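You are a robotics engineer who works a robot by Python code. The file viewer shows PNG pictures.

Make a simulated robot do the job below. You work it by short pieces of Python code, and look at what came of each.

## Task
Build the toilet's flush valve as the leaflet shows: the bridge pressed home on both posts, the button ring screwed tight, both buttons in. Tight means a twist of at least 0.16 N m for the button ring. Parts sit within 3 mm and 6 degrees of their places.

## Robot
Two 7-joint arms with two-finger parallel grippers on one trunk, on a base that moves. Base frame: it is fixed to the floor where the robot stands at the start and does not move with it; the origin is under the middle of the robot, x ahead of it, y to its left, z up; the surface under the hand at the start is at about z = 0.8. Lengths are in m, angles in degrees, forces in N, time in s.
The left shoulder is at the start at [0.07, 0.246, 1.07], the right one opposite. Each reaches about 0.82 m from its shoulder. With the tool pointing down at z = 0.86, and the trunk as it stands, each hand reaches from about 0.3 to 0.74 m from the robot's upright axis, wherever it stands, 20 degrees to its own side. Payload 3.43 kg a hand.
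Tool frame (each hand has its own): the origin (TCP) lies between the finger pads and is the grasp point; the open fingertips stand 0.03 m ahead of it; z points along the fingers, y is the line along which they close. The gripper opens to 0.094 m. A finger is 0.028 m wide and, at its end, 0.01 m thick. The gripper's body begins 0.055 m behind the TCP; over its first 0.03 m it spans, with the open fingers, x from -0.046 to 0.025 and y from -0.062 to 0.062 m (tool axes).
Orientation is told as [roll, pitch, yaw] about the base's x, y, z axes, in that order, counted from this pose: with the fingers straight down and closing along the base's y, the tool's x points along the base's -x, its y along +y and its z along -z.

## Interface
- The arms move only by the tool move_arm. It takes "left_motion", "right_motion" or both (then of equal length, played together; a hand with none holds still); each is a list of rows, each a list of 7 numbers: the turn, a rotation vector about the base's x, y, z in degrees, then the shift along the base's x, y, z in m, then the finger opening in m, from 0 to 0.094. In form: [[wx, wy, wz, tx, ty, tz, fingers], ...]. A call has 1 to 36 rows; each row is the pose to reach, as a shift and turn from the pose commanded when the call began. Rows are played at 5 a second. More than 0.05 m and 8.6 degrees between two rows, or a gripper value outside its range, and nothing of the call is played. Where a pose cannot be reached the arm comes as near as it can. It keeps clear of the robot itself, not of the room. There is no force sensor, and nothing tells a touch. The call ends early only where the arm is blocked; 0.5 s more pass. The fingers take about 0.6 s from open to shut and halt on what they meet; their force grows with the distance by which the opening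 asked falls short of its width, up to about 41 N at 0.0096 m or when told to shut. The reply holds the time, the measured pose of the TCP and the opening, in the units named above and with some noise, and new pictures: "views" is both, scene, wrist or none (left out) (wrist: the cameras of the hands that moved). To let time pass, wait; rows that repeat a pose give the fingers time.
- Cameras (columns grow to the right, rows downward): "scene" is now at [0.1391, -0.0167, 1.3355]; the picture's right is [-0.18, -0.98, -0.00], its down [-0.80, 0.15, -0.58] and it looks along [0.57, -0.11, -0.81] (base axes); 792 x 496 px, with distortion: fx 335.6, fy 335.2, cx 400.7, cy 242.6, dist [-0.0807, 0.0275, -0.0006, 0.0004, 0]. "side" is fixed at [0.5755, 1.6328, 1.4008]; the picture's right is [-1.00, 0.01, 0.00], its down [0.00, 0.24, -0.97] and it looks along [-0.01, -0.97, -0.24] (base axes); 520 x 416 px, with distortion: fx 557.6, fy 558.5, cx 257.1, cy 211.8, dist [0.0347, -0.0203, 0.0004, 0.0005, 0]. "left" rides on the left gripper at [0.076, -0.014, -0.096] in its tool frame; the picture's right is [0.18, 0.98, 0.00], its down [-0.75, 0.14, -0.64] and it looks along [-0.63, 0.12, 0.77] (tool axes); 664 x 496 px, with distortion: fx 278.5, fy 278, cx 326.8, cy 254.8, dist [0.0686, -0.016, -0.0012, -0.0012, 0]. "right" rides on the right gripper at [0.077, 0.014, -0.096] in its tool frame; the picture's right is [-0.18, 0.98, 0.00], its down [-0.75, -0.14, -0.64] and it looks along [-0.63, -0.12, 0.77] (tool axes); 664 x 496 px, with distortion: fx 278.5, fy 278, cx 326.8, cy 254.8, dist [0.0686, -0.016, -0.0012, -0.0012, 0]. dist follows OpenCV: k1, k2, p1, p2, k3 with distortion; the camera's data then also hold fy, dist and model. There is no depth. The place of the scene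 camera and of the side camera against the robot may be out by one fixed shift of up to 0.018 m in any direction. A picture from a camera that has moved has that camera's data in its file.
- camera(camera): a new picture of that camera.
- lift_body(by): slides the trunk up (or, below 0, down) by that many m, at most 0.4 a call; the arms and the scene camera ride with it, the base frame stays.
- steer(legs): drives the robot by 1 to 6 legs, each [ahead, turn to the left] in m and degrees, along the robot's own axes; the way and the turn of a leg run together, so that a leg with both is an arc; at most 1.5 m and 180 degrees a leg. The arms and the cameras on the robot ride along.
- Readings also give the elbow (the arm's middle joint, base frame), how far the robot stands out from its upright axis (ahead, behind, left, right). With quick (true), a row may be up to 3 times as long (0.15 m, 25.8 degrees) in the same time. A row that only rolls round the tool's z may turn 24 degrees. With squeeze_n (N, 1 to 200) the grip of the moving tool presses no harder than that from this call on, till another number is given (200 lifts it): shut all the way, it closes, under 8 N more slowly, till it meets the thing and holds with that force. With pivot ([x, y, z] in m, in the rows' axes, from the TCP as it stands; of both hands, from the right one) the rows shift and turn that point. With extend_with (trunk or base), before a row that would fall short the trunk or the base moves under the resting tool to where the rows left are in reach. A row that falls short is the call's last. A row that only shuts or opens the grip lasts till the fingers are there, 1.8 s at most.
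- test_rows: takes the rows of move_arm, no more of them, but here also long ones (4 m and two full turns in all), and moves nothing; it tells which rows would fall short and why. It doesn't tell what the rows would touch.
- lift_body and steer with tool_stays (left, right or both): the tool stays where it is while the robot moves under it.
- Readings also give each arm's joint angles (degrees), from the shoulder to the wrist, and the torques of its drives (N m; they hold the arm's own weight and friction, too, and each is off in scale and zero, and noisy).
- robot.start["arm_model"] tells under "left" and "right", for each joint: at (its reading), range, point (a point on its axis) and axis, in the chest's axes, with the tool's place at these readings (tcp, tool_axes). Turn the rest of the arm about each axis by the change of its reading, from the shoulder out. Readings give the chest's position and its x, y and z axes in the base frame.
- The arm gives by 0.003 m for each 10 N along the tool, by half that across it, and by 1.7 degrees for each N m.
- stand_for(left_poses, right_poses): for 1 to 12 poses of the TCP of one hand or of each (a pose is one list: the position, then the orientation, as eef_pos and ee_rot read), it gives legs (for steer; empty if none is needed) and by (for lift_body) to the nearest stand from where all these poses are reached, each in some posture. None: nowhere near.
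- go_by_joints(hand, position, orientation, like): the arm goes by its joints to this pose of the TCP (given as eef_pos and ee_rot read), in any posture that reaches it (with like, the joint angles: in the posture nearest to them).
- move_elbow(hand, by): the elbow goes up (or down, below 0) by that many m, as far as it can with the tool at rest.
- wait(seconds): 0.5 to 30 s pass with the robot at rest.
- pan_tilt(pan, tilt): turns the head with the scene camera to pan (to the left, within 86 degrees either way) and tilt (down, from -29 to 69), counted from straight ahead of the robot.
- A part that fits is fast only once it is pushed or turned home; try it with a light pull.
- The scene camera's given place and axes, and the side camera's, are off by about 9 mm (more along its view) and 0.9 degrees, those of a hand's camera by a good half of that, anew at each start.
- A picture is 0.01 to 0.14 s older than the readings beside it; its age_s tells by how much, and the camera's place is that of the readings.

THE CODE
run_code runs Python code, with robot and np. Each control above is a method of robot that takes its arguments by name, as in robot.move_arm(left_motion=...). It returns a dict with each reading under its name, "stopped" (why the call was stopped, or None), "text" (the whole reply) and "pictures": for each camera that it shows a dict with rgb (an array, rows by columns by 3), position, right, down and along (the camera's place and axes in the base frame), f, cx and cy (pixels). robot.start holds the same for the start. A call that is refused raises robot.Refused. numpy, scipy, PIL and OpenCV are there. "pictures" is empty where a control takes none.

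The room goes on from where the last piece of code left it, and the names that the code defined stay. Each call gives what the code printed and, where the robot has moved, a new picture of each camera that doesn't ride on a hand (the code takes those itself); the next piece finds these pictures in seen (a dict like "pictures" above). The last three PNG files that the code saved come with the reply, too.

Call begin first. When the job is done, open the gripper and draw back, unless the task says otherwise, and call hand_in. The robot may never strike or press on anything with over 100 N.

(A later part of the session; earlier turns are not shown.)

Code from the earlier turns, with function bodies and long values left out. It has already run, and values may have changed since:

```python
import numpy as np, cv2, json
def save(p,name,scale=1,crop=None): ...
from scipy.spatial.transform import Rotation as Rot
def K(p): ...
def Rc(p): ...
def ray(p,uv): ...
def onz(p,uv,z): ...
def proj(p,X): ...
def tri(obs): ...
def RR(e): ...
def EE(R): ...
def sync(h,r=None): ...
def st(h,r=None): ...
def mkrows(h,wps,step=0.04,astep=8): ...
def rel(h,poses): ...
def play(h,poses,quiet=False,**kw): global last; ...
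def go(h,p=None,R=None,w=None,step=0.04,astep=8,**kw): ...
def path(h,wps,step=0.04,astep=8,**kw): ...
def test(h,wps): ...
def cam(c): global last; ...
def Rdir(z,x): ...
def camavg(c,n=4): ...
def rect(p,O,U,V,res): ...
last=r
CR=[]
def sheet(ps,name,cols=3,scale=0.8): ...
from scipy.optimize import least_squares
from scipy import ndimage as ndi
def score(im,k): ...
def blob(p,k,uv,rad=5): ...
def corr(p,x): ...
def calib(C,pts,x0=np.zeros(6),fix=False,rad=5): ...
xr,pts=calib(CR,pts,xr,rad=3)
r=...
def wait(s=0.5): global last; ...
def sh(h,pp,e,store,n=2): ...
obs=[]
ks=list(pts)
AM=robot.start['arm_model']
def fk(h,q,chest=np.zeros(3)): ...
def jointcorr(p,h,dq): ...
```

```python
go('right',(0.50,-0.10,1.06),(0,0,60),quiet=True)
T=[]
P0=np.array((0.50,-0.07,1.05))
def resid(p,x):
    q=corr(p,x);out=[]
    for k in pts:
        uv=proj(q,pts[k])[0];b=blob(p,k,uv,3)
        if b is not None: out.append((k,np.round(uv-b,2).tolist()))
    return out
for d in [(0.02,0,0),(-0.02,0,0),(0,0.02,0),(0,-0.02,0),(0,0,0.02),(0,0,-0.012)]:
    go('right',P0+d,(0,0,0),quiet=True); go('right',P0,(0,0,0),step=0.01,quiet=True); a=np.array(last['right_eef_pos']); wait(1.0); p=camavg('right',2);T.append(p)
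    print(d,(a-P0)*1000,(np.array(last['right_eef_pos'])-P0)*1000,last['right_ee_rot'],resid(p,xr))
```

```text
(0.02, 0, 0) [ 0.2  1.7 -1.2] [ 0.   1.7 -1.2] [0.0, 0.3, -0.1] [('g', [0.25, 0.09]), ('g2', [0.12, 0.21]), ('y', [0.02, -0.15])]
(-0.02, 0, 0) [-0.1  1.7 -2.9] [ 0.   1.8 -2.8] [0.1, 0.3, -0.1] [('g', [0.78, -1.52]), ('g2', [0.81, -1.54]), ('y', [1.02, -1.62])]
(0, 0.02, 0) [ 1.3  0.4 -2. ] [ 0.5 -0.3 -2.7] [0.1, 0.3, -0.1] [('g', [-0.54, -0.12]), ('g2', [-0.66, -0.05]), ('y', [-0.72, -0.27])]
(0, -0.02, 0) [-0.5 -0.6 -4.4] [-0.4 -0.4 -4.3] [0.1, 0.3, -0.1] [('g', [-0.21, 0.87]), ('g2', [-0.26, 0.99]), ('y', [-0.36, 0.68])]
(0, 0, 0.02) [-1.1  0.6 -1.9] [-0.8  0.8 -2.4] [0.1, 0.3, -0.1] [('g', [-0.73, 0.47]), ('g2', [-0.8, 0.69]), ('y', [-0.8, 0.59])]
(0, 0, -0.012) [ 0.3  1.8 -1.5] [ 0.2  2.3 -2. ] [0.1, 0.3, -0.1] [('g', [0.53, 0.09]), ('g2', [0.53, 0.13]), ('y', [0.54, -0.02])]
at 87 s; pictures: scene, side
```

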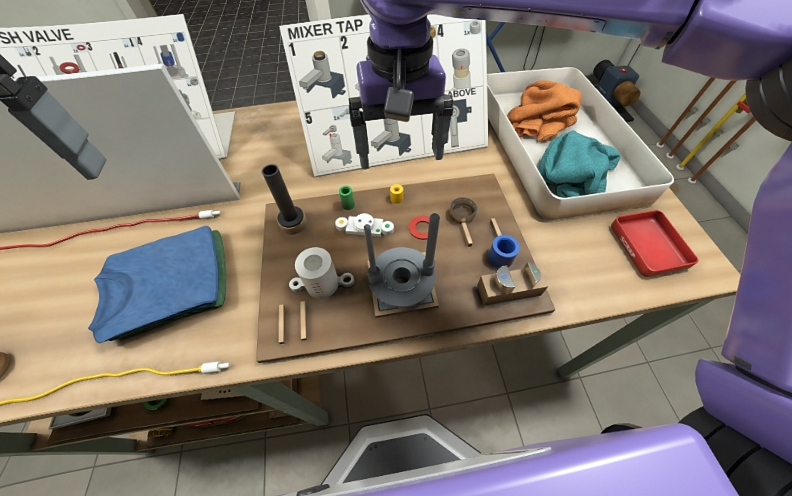

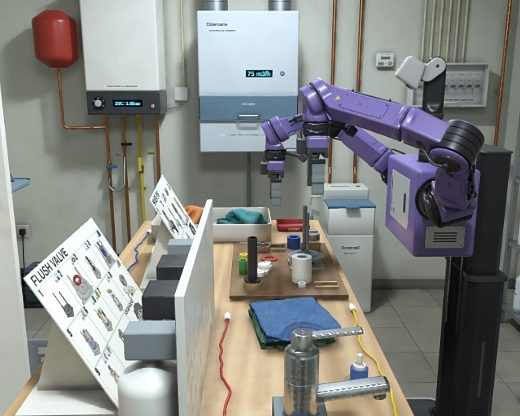

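```python
for p in T:
    q=corr(p,xr)
    b={k:blob(p,k,proj(q,pts[k])[0],4) for k in ('g','g2','y')}
    print({k:np.round(v,2).tolist() for k,v in b.items()},'dist',round(np.linalg.norm(b['g']-b['y']),2),(p['position']-T[0]['position'])*1000,p['along'],p['rd']['right_joint angles'],p['rd']['chest position'])
```

```text
{'g': [354.88, 142.84], 'g2': [372.04, 132.84], 'y': [435.58, 150.56]} dist 81.07 [0. 0. 0.] [ 0.6277 -0.1166 -0.7697] [131.2, 21.5, 63.5, 87.0, -19.4, -102.7, 86.6] [0.0005, 0.0001, 1.0766]
{'g': [355.91, 144.23], 'g2': [373.11, 134.28], 'y': [436.97, 151.94]} dist 81.43 [ 0.8 -0.7 -2.8] [ 0.6278 -0.1188 -0.7692] [130.9, 21.9, 63.6, 87.6, -20.0, -102.4, 86.7] [-0.0004, -0.0003, 1.0776]
{'g': [356.47, 143.63], 'g2': [373.7, 133.63], 'y': [437.51, 151.22]} dist 81.4 [-0.1 -0.5 -1.8] [ 0.6274 -0.1174 -0.7697] [130.9, 22.0, 63.7, 87.5, -20.0, -102.7, 86.8] [0.0001, -0.0007, 1.077]
{'g': [356.67, 144.99], 'g2': [373.85, 135.01], 'y': [437.64, 152.72]} dist 81.34 [-1.9 -0.2 -3.1] [ 0.6268 -0.1184 -0.7701] [130.7, 22.2, 63.8, 87.9, -20.3, -102.4, 86.9] [0.0003, 0.0003, 1.0779]
{'g': [355.94, 144.82], 'g2': [373.1, 134.79], 'y': [436.64, 152.4]} dist 81.06 [-1.5  0.7 -2.3] [ 0.6275 -0.1168 -0.7698] [130.9, 22.1, 63.9, 87.7, -20.0, -102.7, 87.1] [0.0003, 0.0003, 1.0774]
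{'g': [355.02, 143.49], 'g2': [372.13, 133.54], 'y': [435.85, 151.15]} dist 81.19 [-0.4  0.2 -1.9] [ 0.6284 -0.1177 -0.769 ] [131.2, 21.6, 63.3, 87.2, -19.6, -102.4, 86.5] [0.0004, 0.0003, 1.0774]
at 87 s; pictures: none, as the robot has not moved
```

```python
def vcam(p,target,half,n=600,up=(0,0,1)):
    # virtual pinhole view from same camera centre looking at target; half = half width in m at target
    o=np.array(p['position']);t=np.array(target,float);a=t-o;d=np.linalg.norm(a);a/=d
    up=np.array(up,float)
    if abs(a@up)>0.985: up=np.array([1.,0,0])
    rt=np.cross(a,up);rt/=np.linalg.norm(rt);dn=np.cross(a,rt)
    im=rect(p,t-rt*half-dn*half,rt*2*half,dn*2*half,2*half/(n+.01))
    return {'rgb':im,'position':o,'right':rt,'down':dn,'along':a,'f':d/half*n/2,'fy':d/half*n/2,'cx':n/2-.5,'cy':n/2-.5,'dist':np.zeros(5)}
Q=[corr(p,xr) for p in CR]
sheet([vcam(Q[i],t,h,520) for i,t,h in [(1,(0.404,-0.063,0.87),0.09),(7,(0.404,-0.063,0.90),0.1),(10,(0.404,-0.063,0.90),0.1),(2,(0.535,0,0.83),0.06),(12,(0.535,0,0.83),0.06),(6,(0.535,0,0.83),0.06)]],'a.png',3,1)
sheet([vcam(Q[i],t,h,520) for i,t,h in [(14,(0.53,-0.205,0.83),0.04),(12,(0.53,-0.205,0.83),0.04),(3,(0.53,-0.205,0.83),0.04),(11,(0.358,-0.238,0.87),0.06),(1,(0.358,-0.238,0.87),0.06),(14,(0.358,-0.238,0.87),0.06)]],'b.png',3,1)
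```

```text
at 87 s; pictures: a.png, b.png
```

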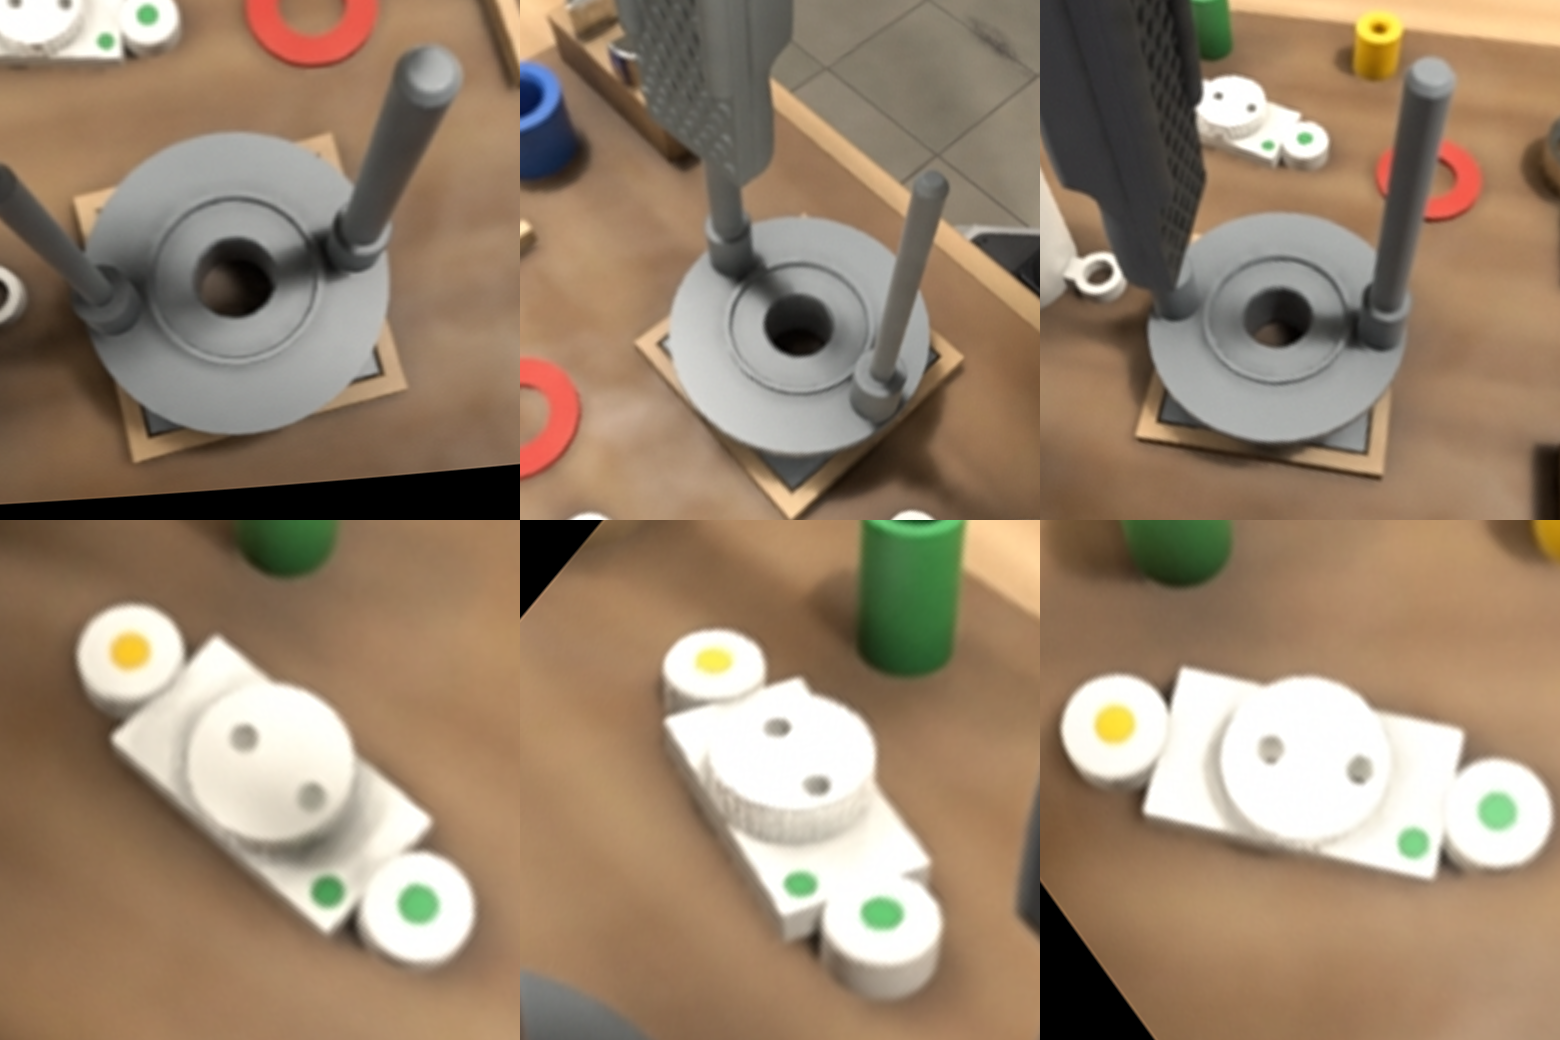

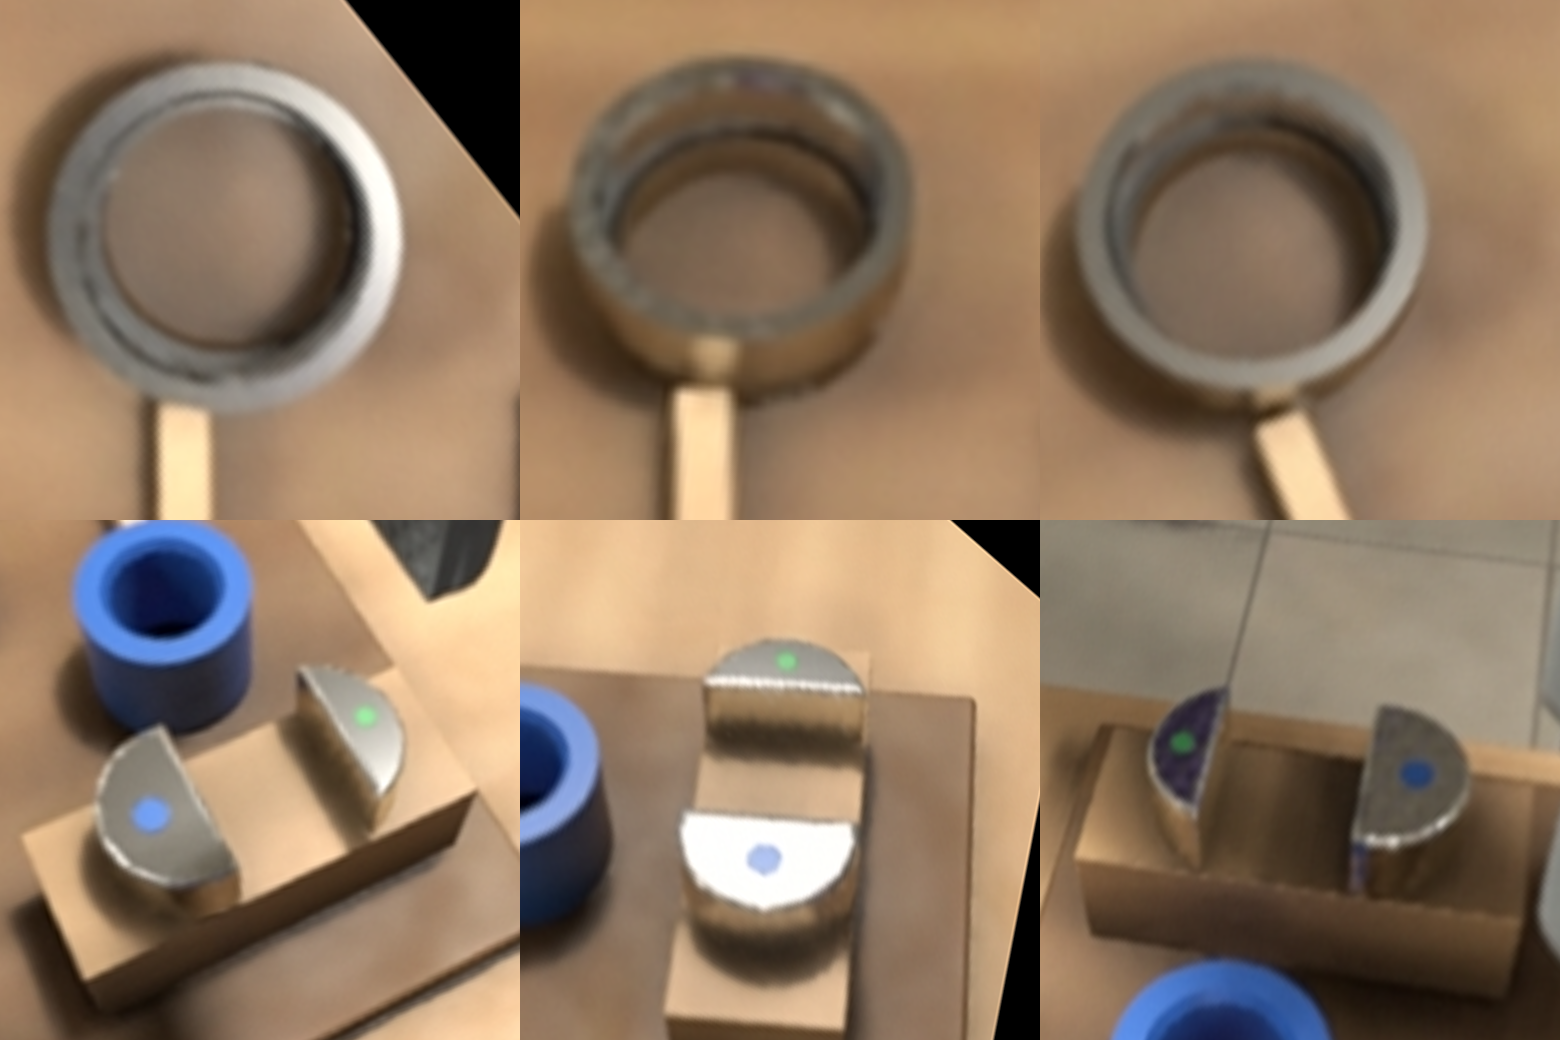

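```python
CR+=T
go('right',(0.40,-0.38,1.12),(0,0,0))
CL=[]
for pp,e in [((0.44,0.12,1.07),(0,0,0)),((0.42,-0.03,1.07),(0,0,0)),((0.53,0.02,1.05),(0,0,0)),((0.52,-0.05,1.05),(0,0,45)),((0.50,-0.06,1.06),(0,0,80)),((0.50,0.02,1.05),(0,20,0)),((0.48,0.05,1.06),(0,0,-45)),((0.48,0.04,1.06),(0,0,-90)),((0.52,0.03,1.06),(0,0,-140)),((0.46,0.08,1.06),(20,0,-30)),((0.46,0.06,1.06),(-20,0,-20)),((0.44,0.0,1.06),(0,-20,0))]:
    sh('left',pp,e,CL)
sheet(CL,'sheet.png',4,0.6)
```

```text
right t 89.2 pos [0.4018, -0.3794, 1.1207] rot [0.1, -0.1, 0.0] w 0.094 err mm [1.8 0.6 0.7] stop None
left t 92.0 pos [0.4418, 0.1178, 1.0705] rot [-0.1, 0.1, -0.2] w 0.0941 err mm [ 1.8 -2.2  0.5] stop None
   j [143.3, 33.1, 58.7, 103.6, -16.0, -101.9, 87.3]
left t 94.4 pos [0.4178, -0.0297, 1.0692] rot [-0.1, 0.1, -0.2] w 0.0941 err mm [-2.2  0.3 -0.8] stop None
   j [140.8, 9.3, 65.0, 91.3, -10.2, -96.1, 94.6]
left t 96.8 pos [0.5293, 0.0204, 1.048] rot [-0.1, 0.1, -0.2] w 0.0941 err mm [-0.7  0.4 -2. ] stop None
   j [129.5, 9.2, 60.3, 72.9, -14.7, -101.8, 82.4]
left t 99.5 pos [0.5194, -0.0496, 1.049] rot [-0.1, 0.3, 44.8] w 0.0941 err mm [-0.6  0.4 -1. ] stop None
   j [134.4, -6.3, 51.0, 63.6, -0.8, -97.8, 123.0]
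left t 102.2 pos [0.5006, -0.0613, 1.0583] rot [-0.1, 0.4, 79.9] w 0.0941 err mm [ 0.6 -1.3 -1.7] stop None
   j [141.7, -10.5, 44.7, 66.3, 8.6, -94.6, 154.3]
left t 105.9 pos [0.5028, 0.0202, 1.0502] rot [-0.1, 20.3, -0.2] w 0.0941 err mm [2.8 0.2 0.2] stop None
   j [123.6, 5.3, 61.1, 61.5, 10.3, -126.0, 91.6]
left t 109.0 pos [0.4796, 0.048, 1.0581] rot [0.3, 0.2, -45.2] w 0.0941 err mm [-0.4 -2.  -1.9] stop None
   j [122.7, 23.3, 77.9, 89.2, -23.3, -113.2, 55.3]
left t 111.7 pos [0.4805, 0.0394, 1.0589] rot [-0.4, 0.4, -90.0] w 0.0941 err mm [ 0.5 -0.6 -1.1] stop None
   j [112.4, 22.5, 90.2, 87.7, -26.1, -124.0, 20.3]
left t 114.6 pos [0.5197, 0.0289, 1.059] rot [-0.2, 0.3, -139.8] w 0.0941 err mm [-0.3 -1.1 -1. ] stop None
   j [101.6, 15.6, 102.6, 76.1, -30.0, -138.2, -24.3]
left t 118.9 pos [0.4607, 0.0795, 1.0582] rot [20.0, 0.3, -29.9] w 0.0941 err mm [ 0.7 -0.5 -1.8] stop None
   j [133.0, 21.1, 69.7, 99.2, -27.0, -117.4, 78.0]
left t 121.8 pos [0.4598, 0.0601, 1.0592] rot [-19.9, 0.2, -20.0] w 0.0941 err mm [-0.2  0.1 -0.8] stop None
   j [120.0, 35.9, 79.5, 96.4, -19.4, -99.0, 69.3]
left t 124.4 pos [0.4419, 0.0016, 1.0606] rot [-0.2, -19.8, 0.0] w 0.0941 err mm [1.9 1.6 0.6] stop None
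   j [137.6, 19.5, 71.1, 105.8, -40.3, -89.4, 105.1]
at 124 s; pictures: scene, side, sheet.png
```

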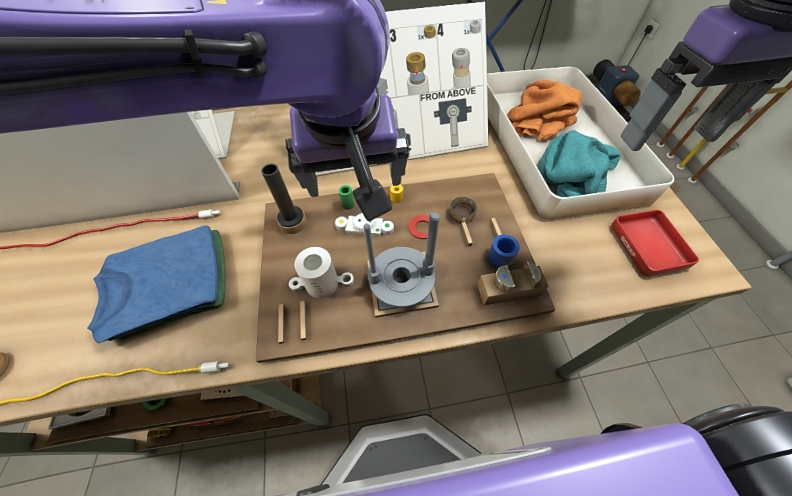

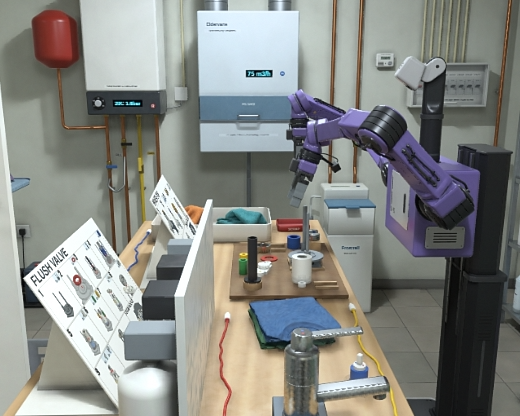

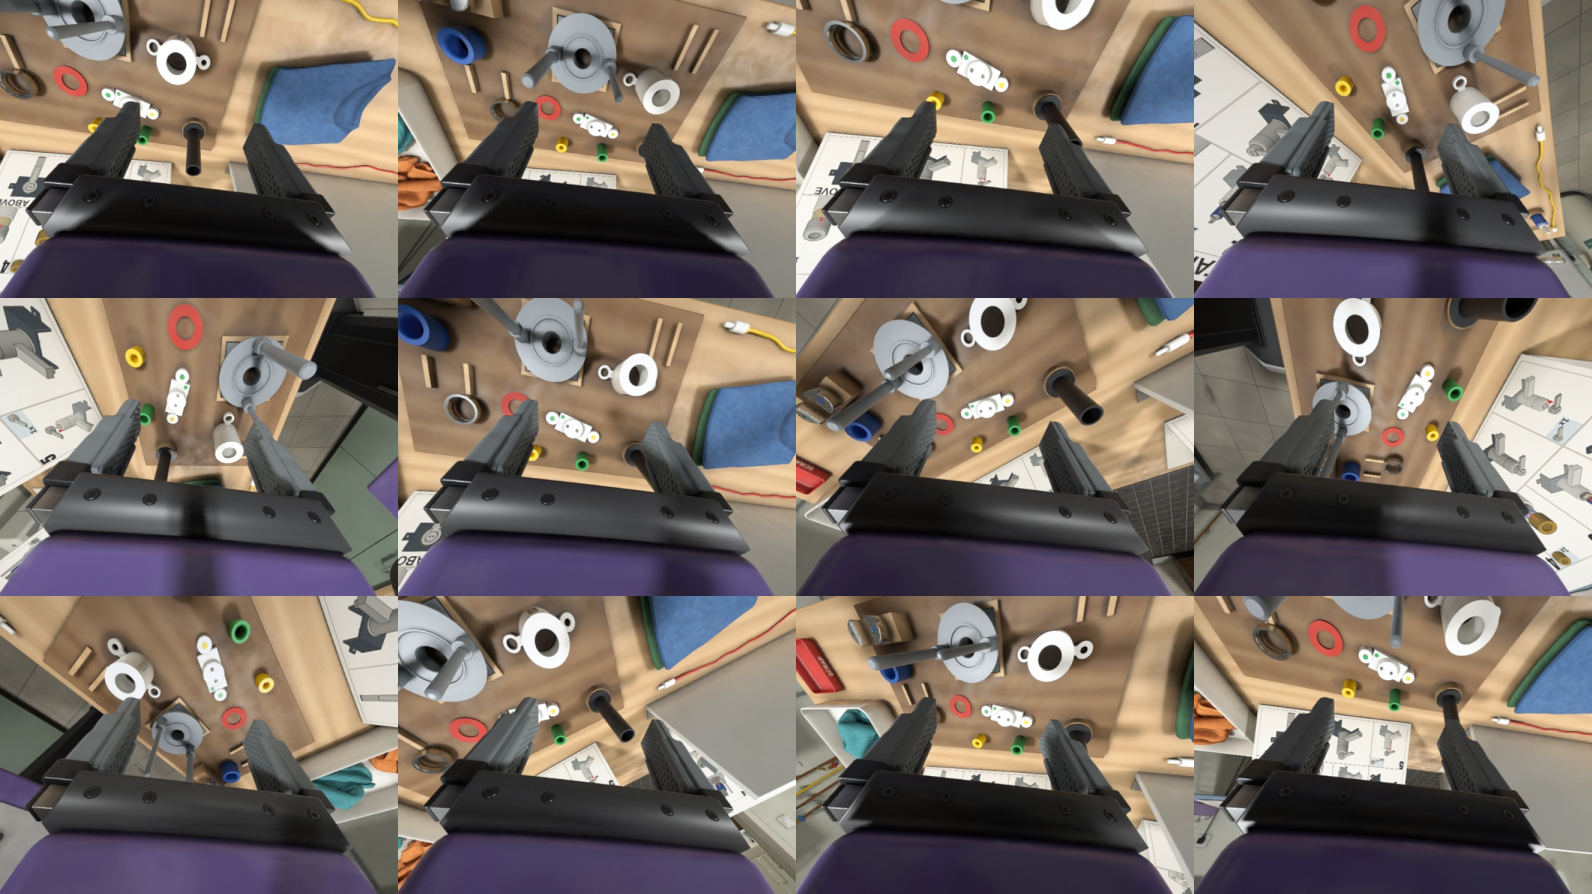

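```python
def score(im,k):
    im=im.astype(float);R,G,B=im[...,0],im[...,1],im[...,2]
    if k in('g','g2','bg'): return G-(R+B)*0.5
    if k=='y': return (np.minimum(R,G)-B)*1.3
    if k=='bb': return B-(R+G)/2
xl,_=calib(CL,pts,np.zeros(6),fix=True,rad=7); xl,_=calib(CL,pts,xl,fix=True,rad=3)
X={'left':xl,'right':xr}
def gmask(h):
    C=CL if h=='left' else CR
    m=np.zeros((496,664),np.uint8)
    if h=='left':
        polys=[[(0,496),(0,395),(35,350),(65,300),(72,268),(100,262),(172,186),(205,162),(238,164),(240,250),(222,298),(425,318),(400,245),(418,200),(448,203),(462,232),(485,240),(515,315),(548,320),(565,358),(592,420),(664,496)]]
    else:
        polys=[[(0,496),(70,490),(82,445),(92,385),(108,338),(128,332),(178,252),(203,245),(215,214),(243,213),(260,255),(240,345),(460,318),(418,235),(420,182),(450,178),(465,205),(490,208),(535,290),(575,293),(597,330),(590,365),(602,415),(664,470),(664,496)]]
    cv2.fillPoly(m,[np.array(a) for a in polys],1);return cv2.dilate(m,np.ones((5,5),np.uint8))>0
GM={h:gmask(h) for h in X}
a=CL[0]['rgb'].copy();a[GM['left']]//=2;b=CR[2]['rgb'].copy();b[GM['right']]=b[GM['right']]//2+60
sheet([a,b],'m.png',2,1)
```

```text
n 40 rms 0.9662935601792223 med 0.6073209000156758 x [-1.7109  4.7706 -3.9023] [ 0.5585  0.5754 -0.144 ] sd [0.8947 1.6233 0.6248]
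0 [('g', [-1.2, -0.5]), ('g2', [-1.0, -0.3]), ('y', [-0.8, -0.2])]
1 [('g', [0.0, -0.4]), ('g2', [-0.0, -0.3]), ('y', [0.2, -0.2])]
2 [('g', [-0.4, -1.3]), ('g2', [-0.4, -1.2]), ('y', [-0.2, -1.1])]
3 [('g', [1.4, -2.0]), ('g2', [1.3, -1.8]), ('y', [1.5, -1.2])]
4 [('g', [0.8, -0.3]), ('g2', [0.6, -0.2]), ('y', [0.8, -0.1])]
5 [('g', [-0.9, -1.1]), ('g2', [-0.9, -1.0]), ('y', [-0.6, -1.0])]
6 [('g', [-0.0, 0.3]), ('g2', [0.1, 0.5]), ('y', [-0.2, 0.4]), ('bb', [0.5, -0.1]), ('bg', [0.3, 0.0])]
7 [('g', [-0.3, 2.1]), ('g2', [-0.2, 2.2]), ('y', [-0.6, 2.6]), ('bb', [0.7, 1.6])]
8 [('g', [0.2, 1.0]), ('g2', [0.3, 0.9]), ('y', [0.2, 1.5])]
9 [('g2', [2.4, 0.7]), ('y', [1.0, -0.5])]
10 [('g', [-1.5, 0.6]), ('g2', [-1.4, 0.6]), ('y', [-1.5, 0.5]), ('bb', [-1.1, 0.6]), ('bg', [-1.0, 0.8])]
11 [('g', [0.7, 0.0]), ('g2', [0.6, 0.1]), ('y', [0.5, 0.2])]
n 40 rms 0.9662084036673717 med 0.6058609216334467 x [-1.7114  4.7715 -3.9025] [ 0.5587  0.5755 -0.144 ] sd [0.8946 1.6233 0.6248]
0 [('g', [-1.2, -0.5]), ('g2', [-1.0, -0.3]), ('y', [-0.8, -0.2])]
1 [('g', [0.0, -0.4]), ('g2', [-0.0, -0.3]), ('y', [0.2, -0.2])]
2 [('g', [-0.4, -1.3]), ('g2', [-0.4, -1.2]), ('y', [-0.2, -1.1])]
3 [('g', [1.4, -2.0]), ('g2', [1.3, -1.8]), ('y', [1.5, -1.2])]
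4 [('g', [0.8, -0.3]), ('g2', [0.6, -0.2]), ('y', [0.8, -0.1])]
5 [('g', [-0.9, -1.1]), ('g2', [-0.9, -1.0]), ('y', [-0.6, -1.0])]
6 [('g', [-0.0, 0.3]), ('g2', [0.1, 0.5]), ('y', [-0.2, 0.4]), ('bb', [0.5, -0.1]), ('bg', [0.3, 0.0])]
7 [('g', [-0.3, 2.1]), ('g2', [-0.2, 2.2]), ('y', [-0.6, 2.6]), ('bb', [0.7, 1.6])]
8 [('g', [0.2, 1.0]), ('g2', [0.3, 0.9]), ('y', [0.2, 1.5])]
9 [('g2', [2.4, 0.7]), ('y', [1.0, -0.5])]
10 [('g', [-1.5, 0.6]), ('g2', [-1.4, 0.6]), ('y', [-1.5, 0.5]), ('bb', [-1.1, 0.6]), ('bg', [-1.0, 0.8])]
11 [('g', [0.7, 0.0]), ('g2', [0.6, 0.1]), ('y', [0.5, 0.2])]
at 124 s; pictures: m.png
```

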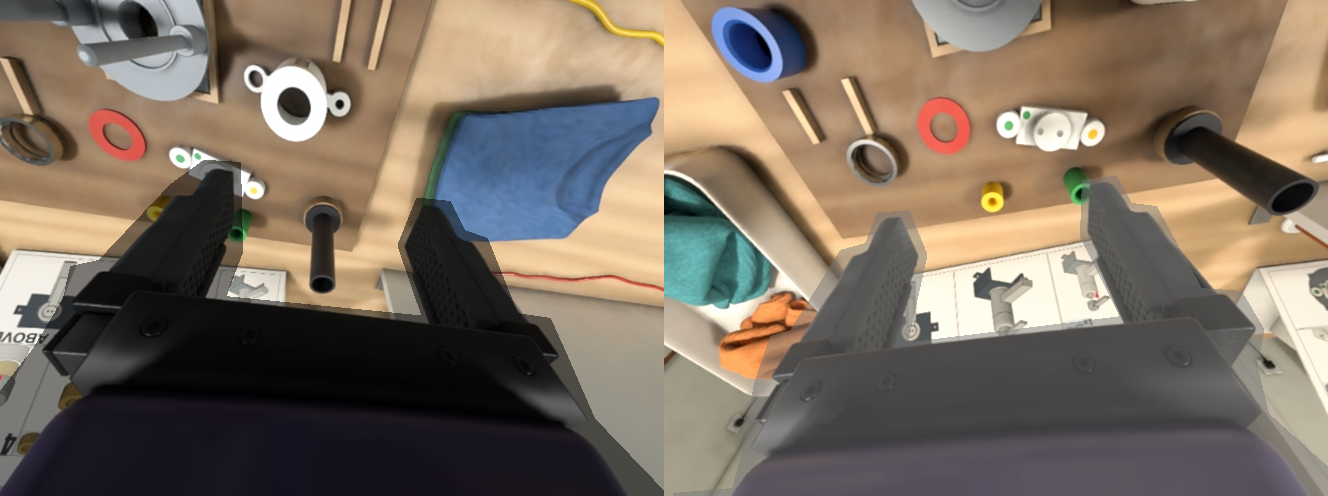

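```python
QR=[corr(p,xr) for p in CR];QL=[corr(p,xl) for p in CL]
G={'washer':tri([(QR[2],(279,125)),(QR[6],(315,167.5)),(QL[0],(117,134))]),
'yel':tri([(QR[2],(328,201)),(QR[6],(391,191)),(QR[7],(422,159))]),
'grn':tri([(QR[6],(474,114)),(QR[7],(444,41)),(QR[5],(584,228))]),
'float':tri([(QR[2],(84,44)),(QR[6],(191,221)),(QR[1],(166,159))]),
'ring':tri([(QR[2],(208,162)),(QR[6],(291,232)),(QR[14],(359,50))]),
'tube':tri([(QR[2],(628,194)),(QL[0],(322,283)),(QR[1],(555,274))]),
'thick':tri([(QR[6],(132.5,161)),(QR[1],(264,176))]),
'thin':tri([(QR[7],(157.5,172.5)),(QR[1],(410,147.5)),(QL[0],(87,55))]),
'hole':tri([(QR[6],(239,46)),(QR[1],(332.5,102.5)),(QR[7],(241,156))]),
'hous':tri([(QR[1],(494,110)),(QL[0],(293,104)),(QR[3],(537.5,192.5))]),
'lugB':tri([(QR[1],(421,104)),(QL[0],(255,77))]),
'lugS':tri([(QL[0],(339,103)),(QL[8],(191,83))])}
for k,v in G.items(): print(k,v)
def plan(p,c,half,n=500):
    c=np.array(c,float); return rect(p,c+(half,half,0),(0,-2*half,0),(-2*half,0,0),2*half/(n+.01))
def grid(im,half,step=0.01):
    im=im.copy();n=im.shape[0]
    for k in np.arange(-20,21):
        u=int(round(n/2-.5+k*step/half*n/2))
        if 0<=u<n:
            L=n if k==0 else 10
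            cv2.line(im,(u,0),(u,L),(0,255,255),1);cv2.line(im,(0,u),(L,u),(0,255,255),1)
    return im
sheet([grid(plan(q,G[k][0],h,400),h) for q,k,h in [(QR[2],'washer',.04),(QR[2],'yel',.02),(QR[6],'grn',.02),(QR[2],'float',.04),(QR[14],'ring',.04),(QR[2],'tube',.02),(QR[1],'thick',.02),(QR[7],'thin',.02),(QR[1],'hole',.06),(QL[0],'hous',.04),(QL[0],'lugB',.02),(QL[0],'lugS',.02)]],'a.png',4,1)
```

```text
washer (array([ 0.5152, -0.1138,  0.8201]), [0.0013, 0.0021, 0.001])
yel (array([ 0.5991, -0.0759,  0.8483]), [0.0003, 0.0007, 0.0007])
grn (array([0.6029, 0.0263, 0.8533]), [0.0034, 0.0018, 0.0036])
float (array([ 0.4236, -0.2411,  0.8582]), [0.0007, 0.0012, 0.0007])
ring (array([ 0.536 , -0.2031,  0.8308]), [0.0001, 0.0007, 0.0006])
tube (array([0.5719, 0.139 , 0.9628]), [0.001, 0.0009, 0.0017])
thick (array([ 0.4039, -0.0974,  1.004 ]), [0.0001, 0.0001])
thin (array([ 0.4031, -0.0079,  1.0008]), [0.001, 0.0013, 0.0012])
hole (array([ 0.4023, -0.0519,  0.852 ]), [0.0011, 0.0004, 0.0007])
hous (array([0.4271, 0.086 , 0.8919]), [0.0006, 0.0008, 0.0004])
lugB (array([0.425 , 0.0407, 0.8276]), [0.0013, 0.0013])
lugS (array([0.4302, 0.1323, 0.8244]), [0.0011, 0.0011])
at 124 s; pictures: a.png
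```

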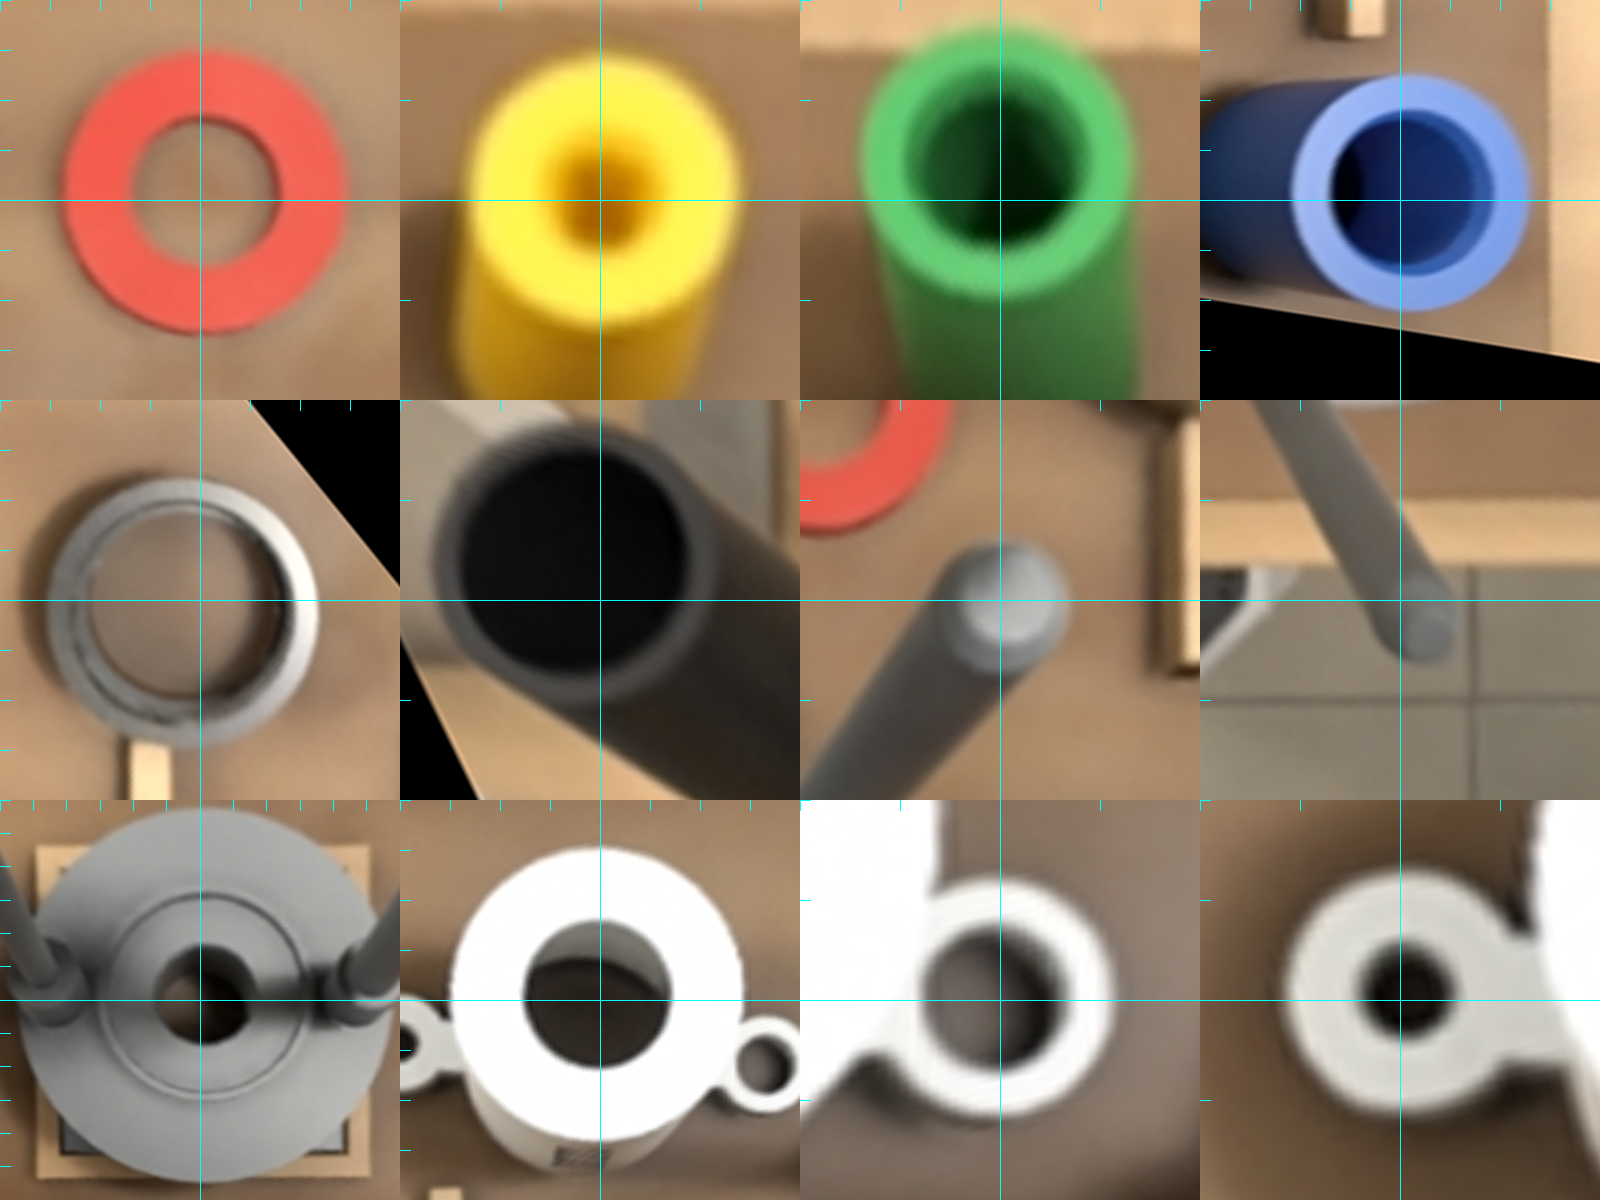

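```python
def pc(h,n=2):
    p=corr(camavg(h,n),X[h]);p['hand']=h;return p
Rl=Rdir((0,-0.9,-0.45),(0,-0.45,0.9));print(EE(Rl))
test('left',[((0.44,0.1,1.15),(0,0,-45)),((0.44,0.08,1.15),(0,0,-90)),((0.44,-0.02,1.15),Rl)])
```

```text
[-0.     63.4349 90.    ]
every row is in reach
at 124 s; pictures: scene, side
```

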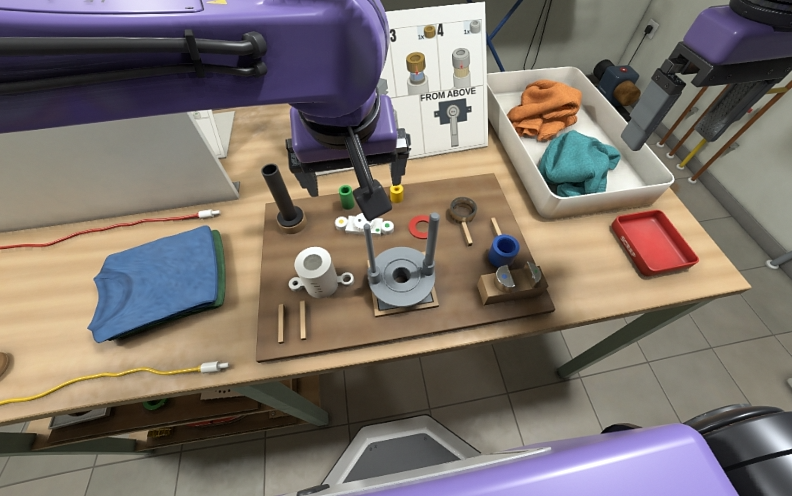

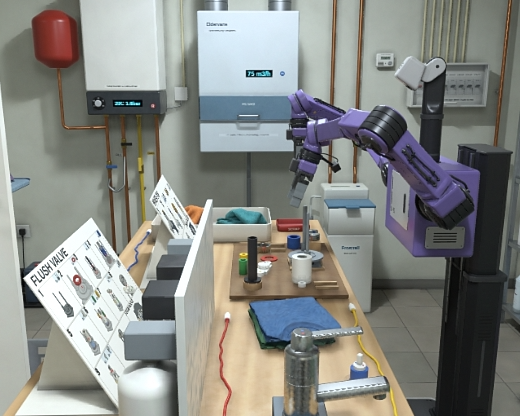

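```python
r=path('left',[((0.44,0.06,1.15),(0,-20,-45)),((0.44,0.02,1.17),(0,-70,-90))]); print(r['left_joint angles'])
GV=[]
go('right',(0.46,-0.16,1.06),(0,0,0)); wait(1); GV.append(pc('left'))
go('right',(0.44,-0.16,1.06),(0,0,90),w=0.057); wait(1); GV.append(pc('left')); pr=pc('right')
sheet(GV+[pr],'a.png',2,1.2)
```

```text
left t 128.0 pos [0.4414, 0.0211, 1.1686] rot [-0.1, -69.9, -89.8] w 0.0941 err mm [ 1.4  1.1 -1.4] stop None
[90.7, 50.5, 115.8, 110.6, -29.9, -60.7, -15.9]
right t 129.8 pos [0.4607, -0.1609, 1.0595] rot [-0.1, 0.2, 0.1] w 0.094 err mm [ 0.7 -0.9 -0.5] stop None
right t 133.7 pos [0.4405, -0.1593, 1.0577] rot [0.0, 0.3, 90.0] w 0.0569 err mm [ 0.5  0.7 -2.3] stop None
at 135 s; pictures: scene, side, a.png
```

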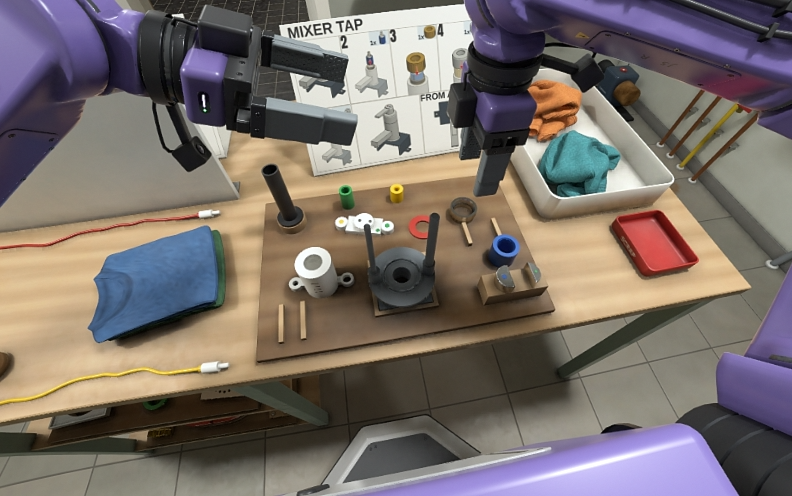

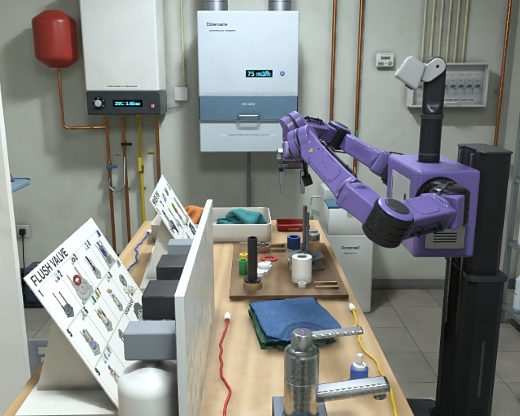

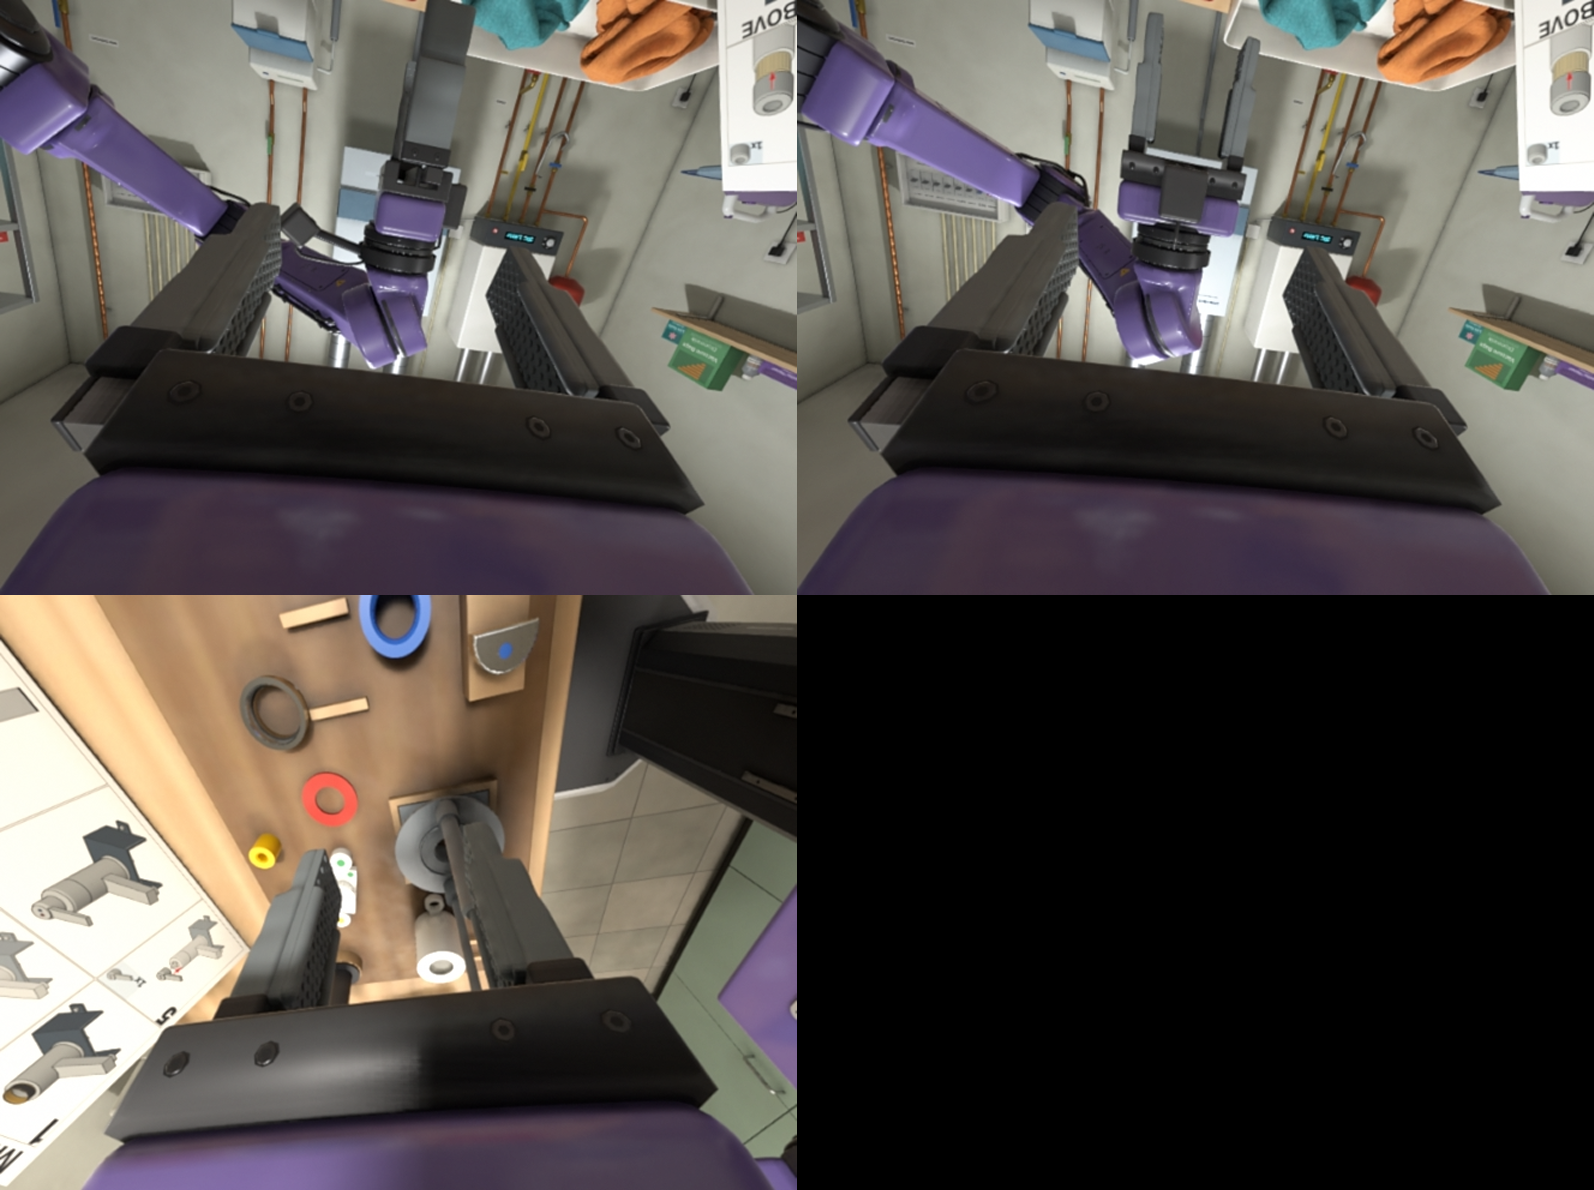

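```python
def toolpose(h,rd=None):
    rd=rd or last; return np.array(rd[h+'_eef_pos']),RR(rd[h+'_ee_rot'])
def gridall(im,half,step=0.01,col=(0,255,255)):
    im=im.copy();n=im.shape[0];ov=im.copy()
    for k in np.arange(-30,31):
        u=int(round(n/2-.5+k*step/half*n/2))
        if 0<=u<n:
            c=(255,0,0) if k==0 else ((255,255,0) if k%5==0 else col)
            cv2.line(ov,(u,0),(u,n),c,1);cv2.line(ov,(0,u),(n,u),c,1)
    return cv2.addWeighted(im,0.7,ov,0.3,0)
def gam(im,g=0.6): return (255*(im/255.)**g).astype(np.uint8)
def toolview(p,t,R,c,ax,half=0.1,n=780):
    c=t+R.apply(c);u=R.apply(ax);v=R.apply((0,0,1))
    return gridall(gam(rect(p,c-u*half-v*half,2*half*u,2*half*v,2*half/(n+.01))),half)
go('right',(0.43,-0.14,1.11),(0,0,90),w=0.057); wait(1); p=pc('left'); t,R=toolpose('right'); A=toolview(p,t,R,(0,0,-0.05),(0,1,0))
go('right',(0.43,-0.14,1.11),(0,0,0),w=0.0); wait(1); p=pc('left'); t,R=toolpose('right'); B=toolview(p,t,R,(0,0.005,-0.05),(1,0,0)); pr0=pc('right')
sheet([A,B],'a.png',2,1)
save(gam(pr0['rgb']),'b.png',3,(200,130,480,360))
print(proj(pr0,[t+R.apply(v) for v in [(0,0,0),(0,0,0.03),(0.014,0,0.03),(-0.014,0,0.03),(0.014,0,-0.02)]]))
```

```text
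right t 135.8 pos [0.4292, -0.1424, 1.1082] rot [0.0, 0.4, 89.9] w 0.0569 err mm [-0.8 -2.4 -1.8] stop None
right t 139.7 pos [0.4305, -0.139, 1.1079] rot [0.1, 0.3, 0.0] w 0.0001 err mm [ 0.5  1.  -2.1] stop None
[[335.3096 254.3001]
 [334.2882 219.3624]
 [329.714  196.2119]
 [338.3531 239.8936]
 [330.1238 259.5503]]
at 141 s; pictures: scene, side, a.png, b.png
```

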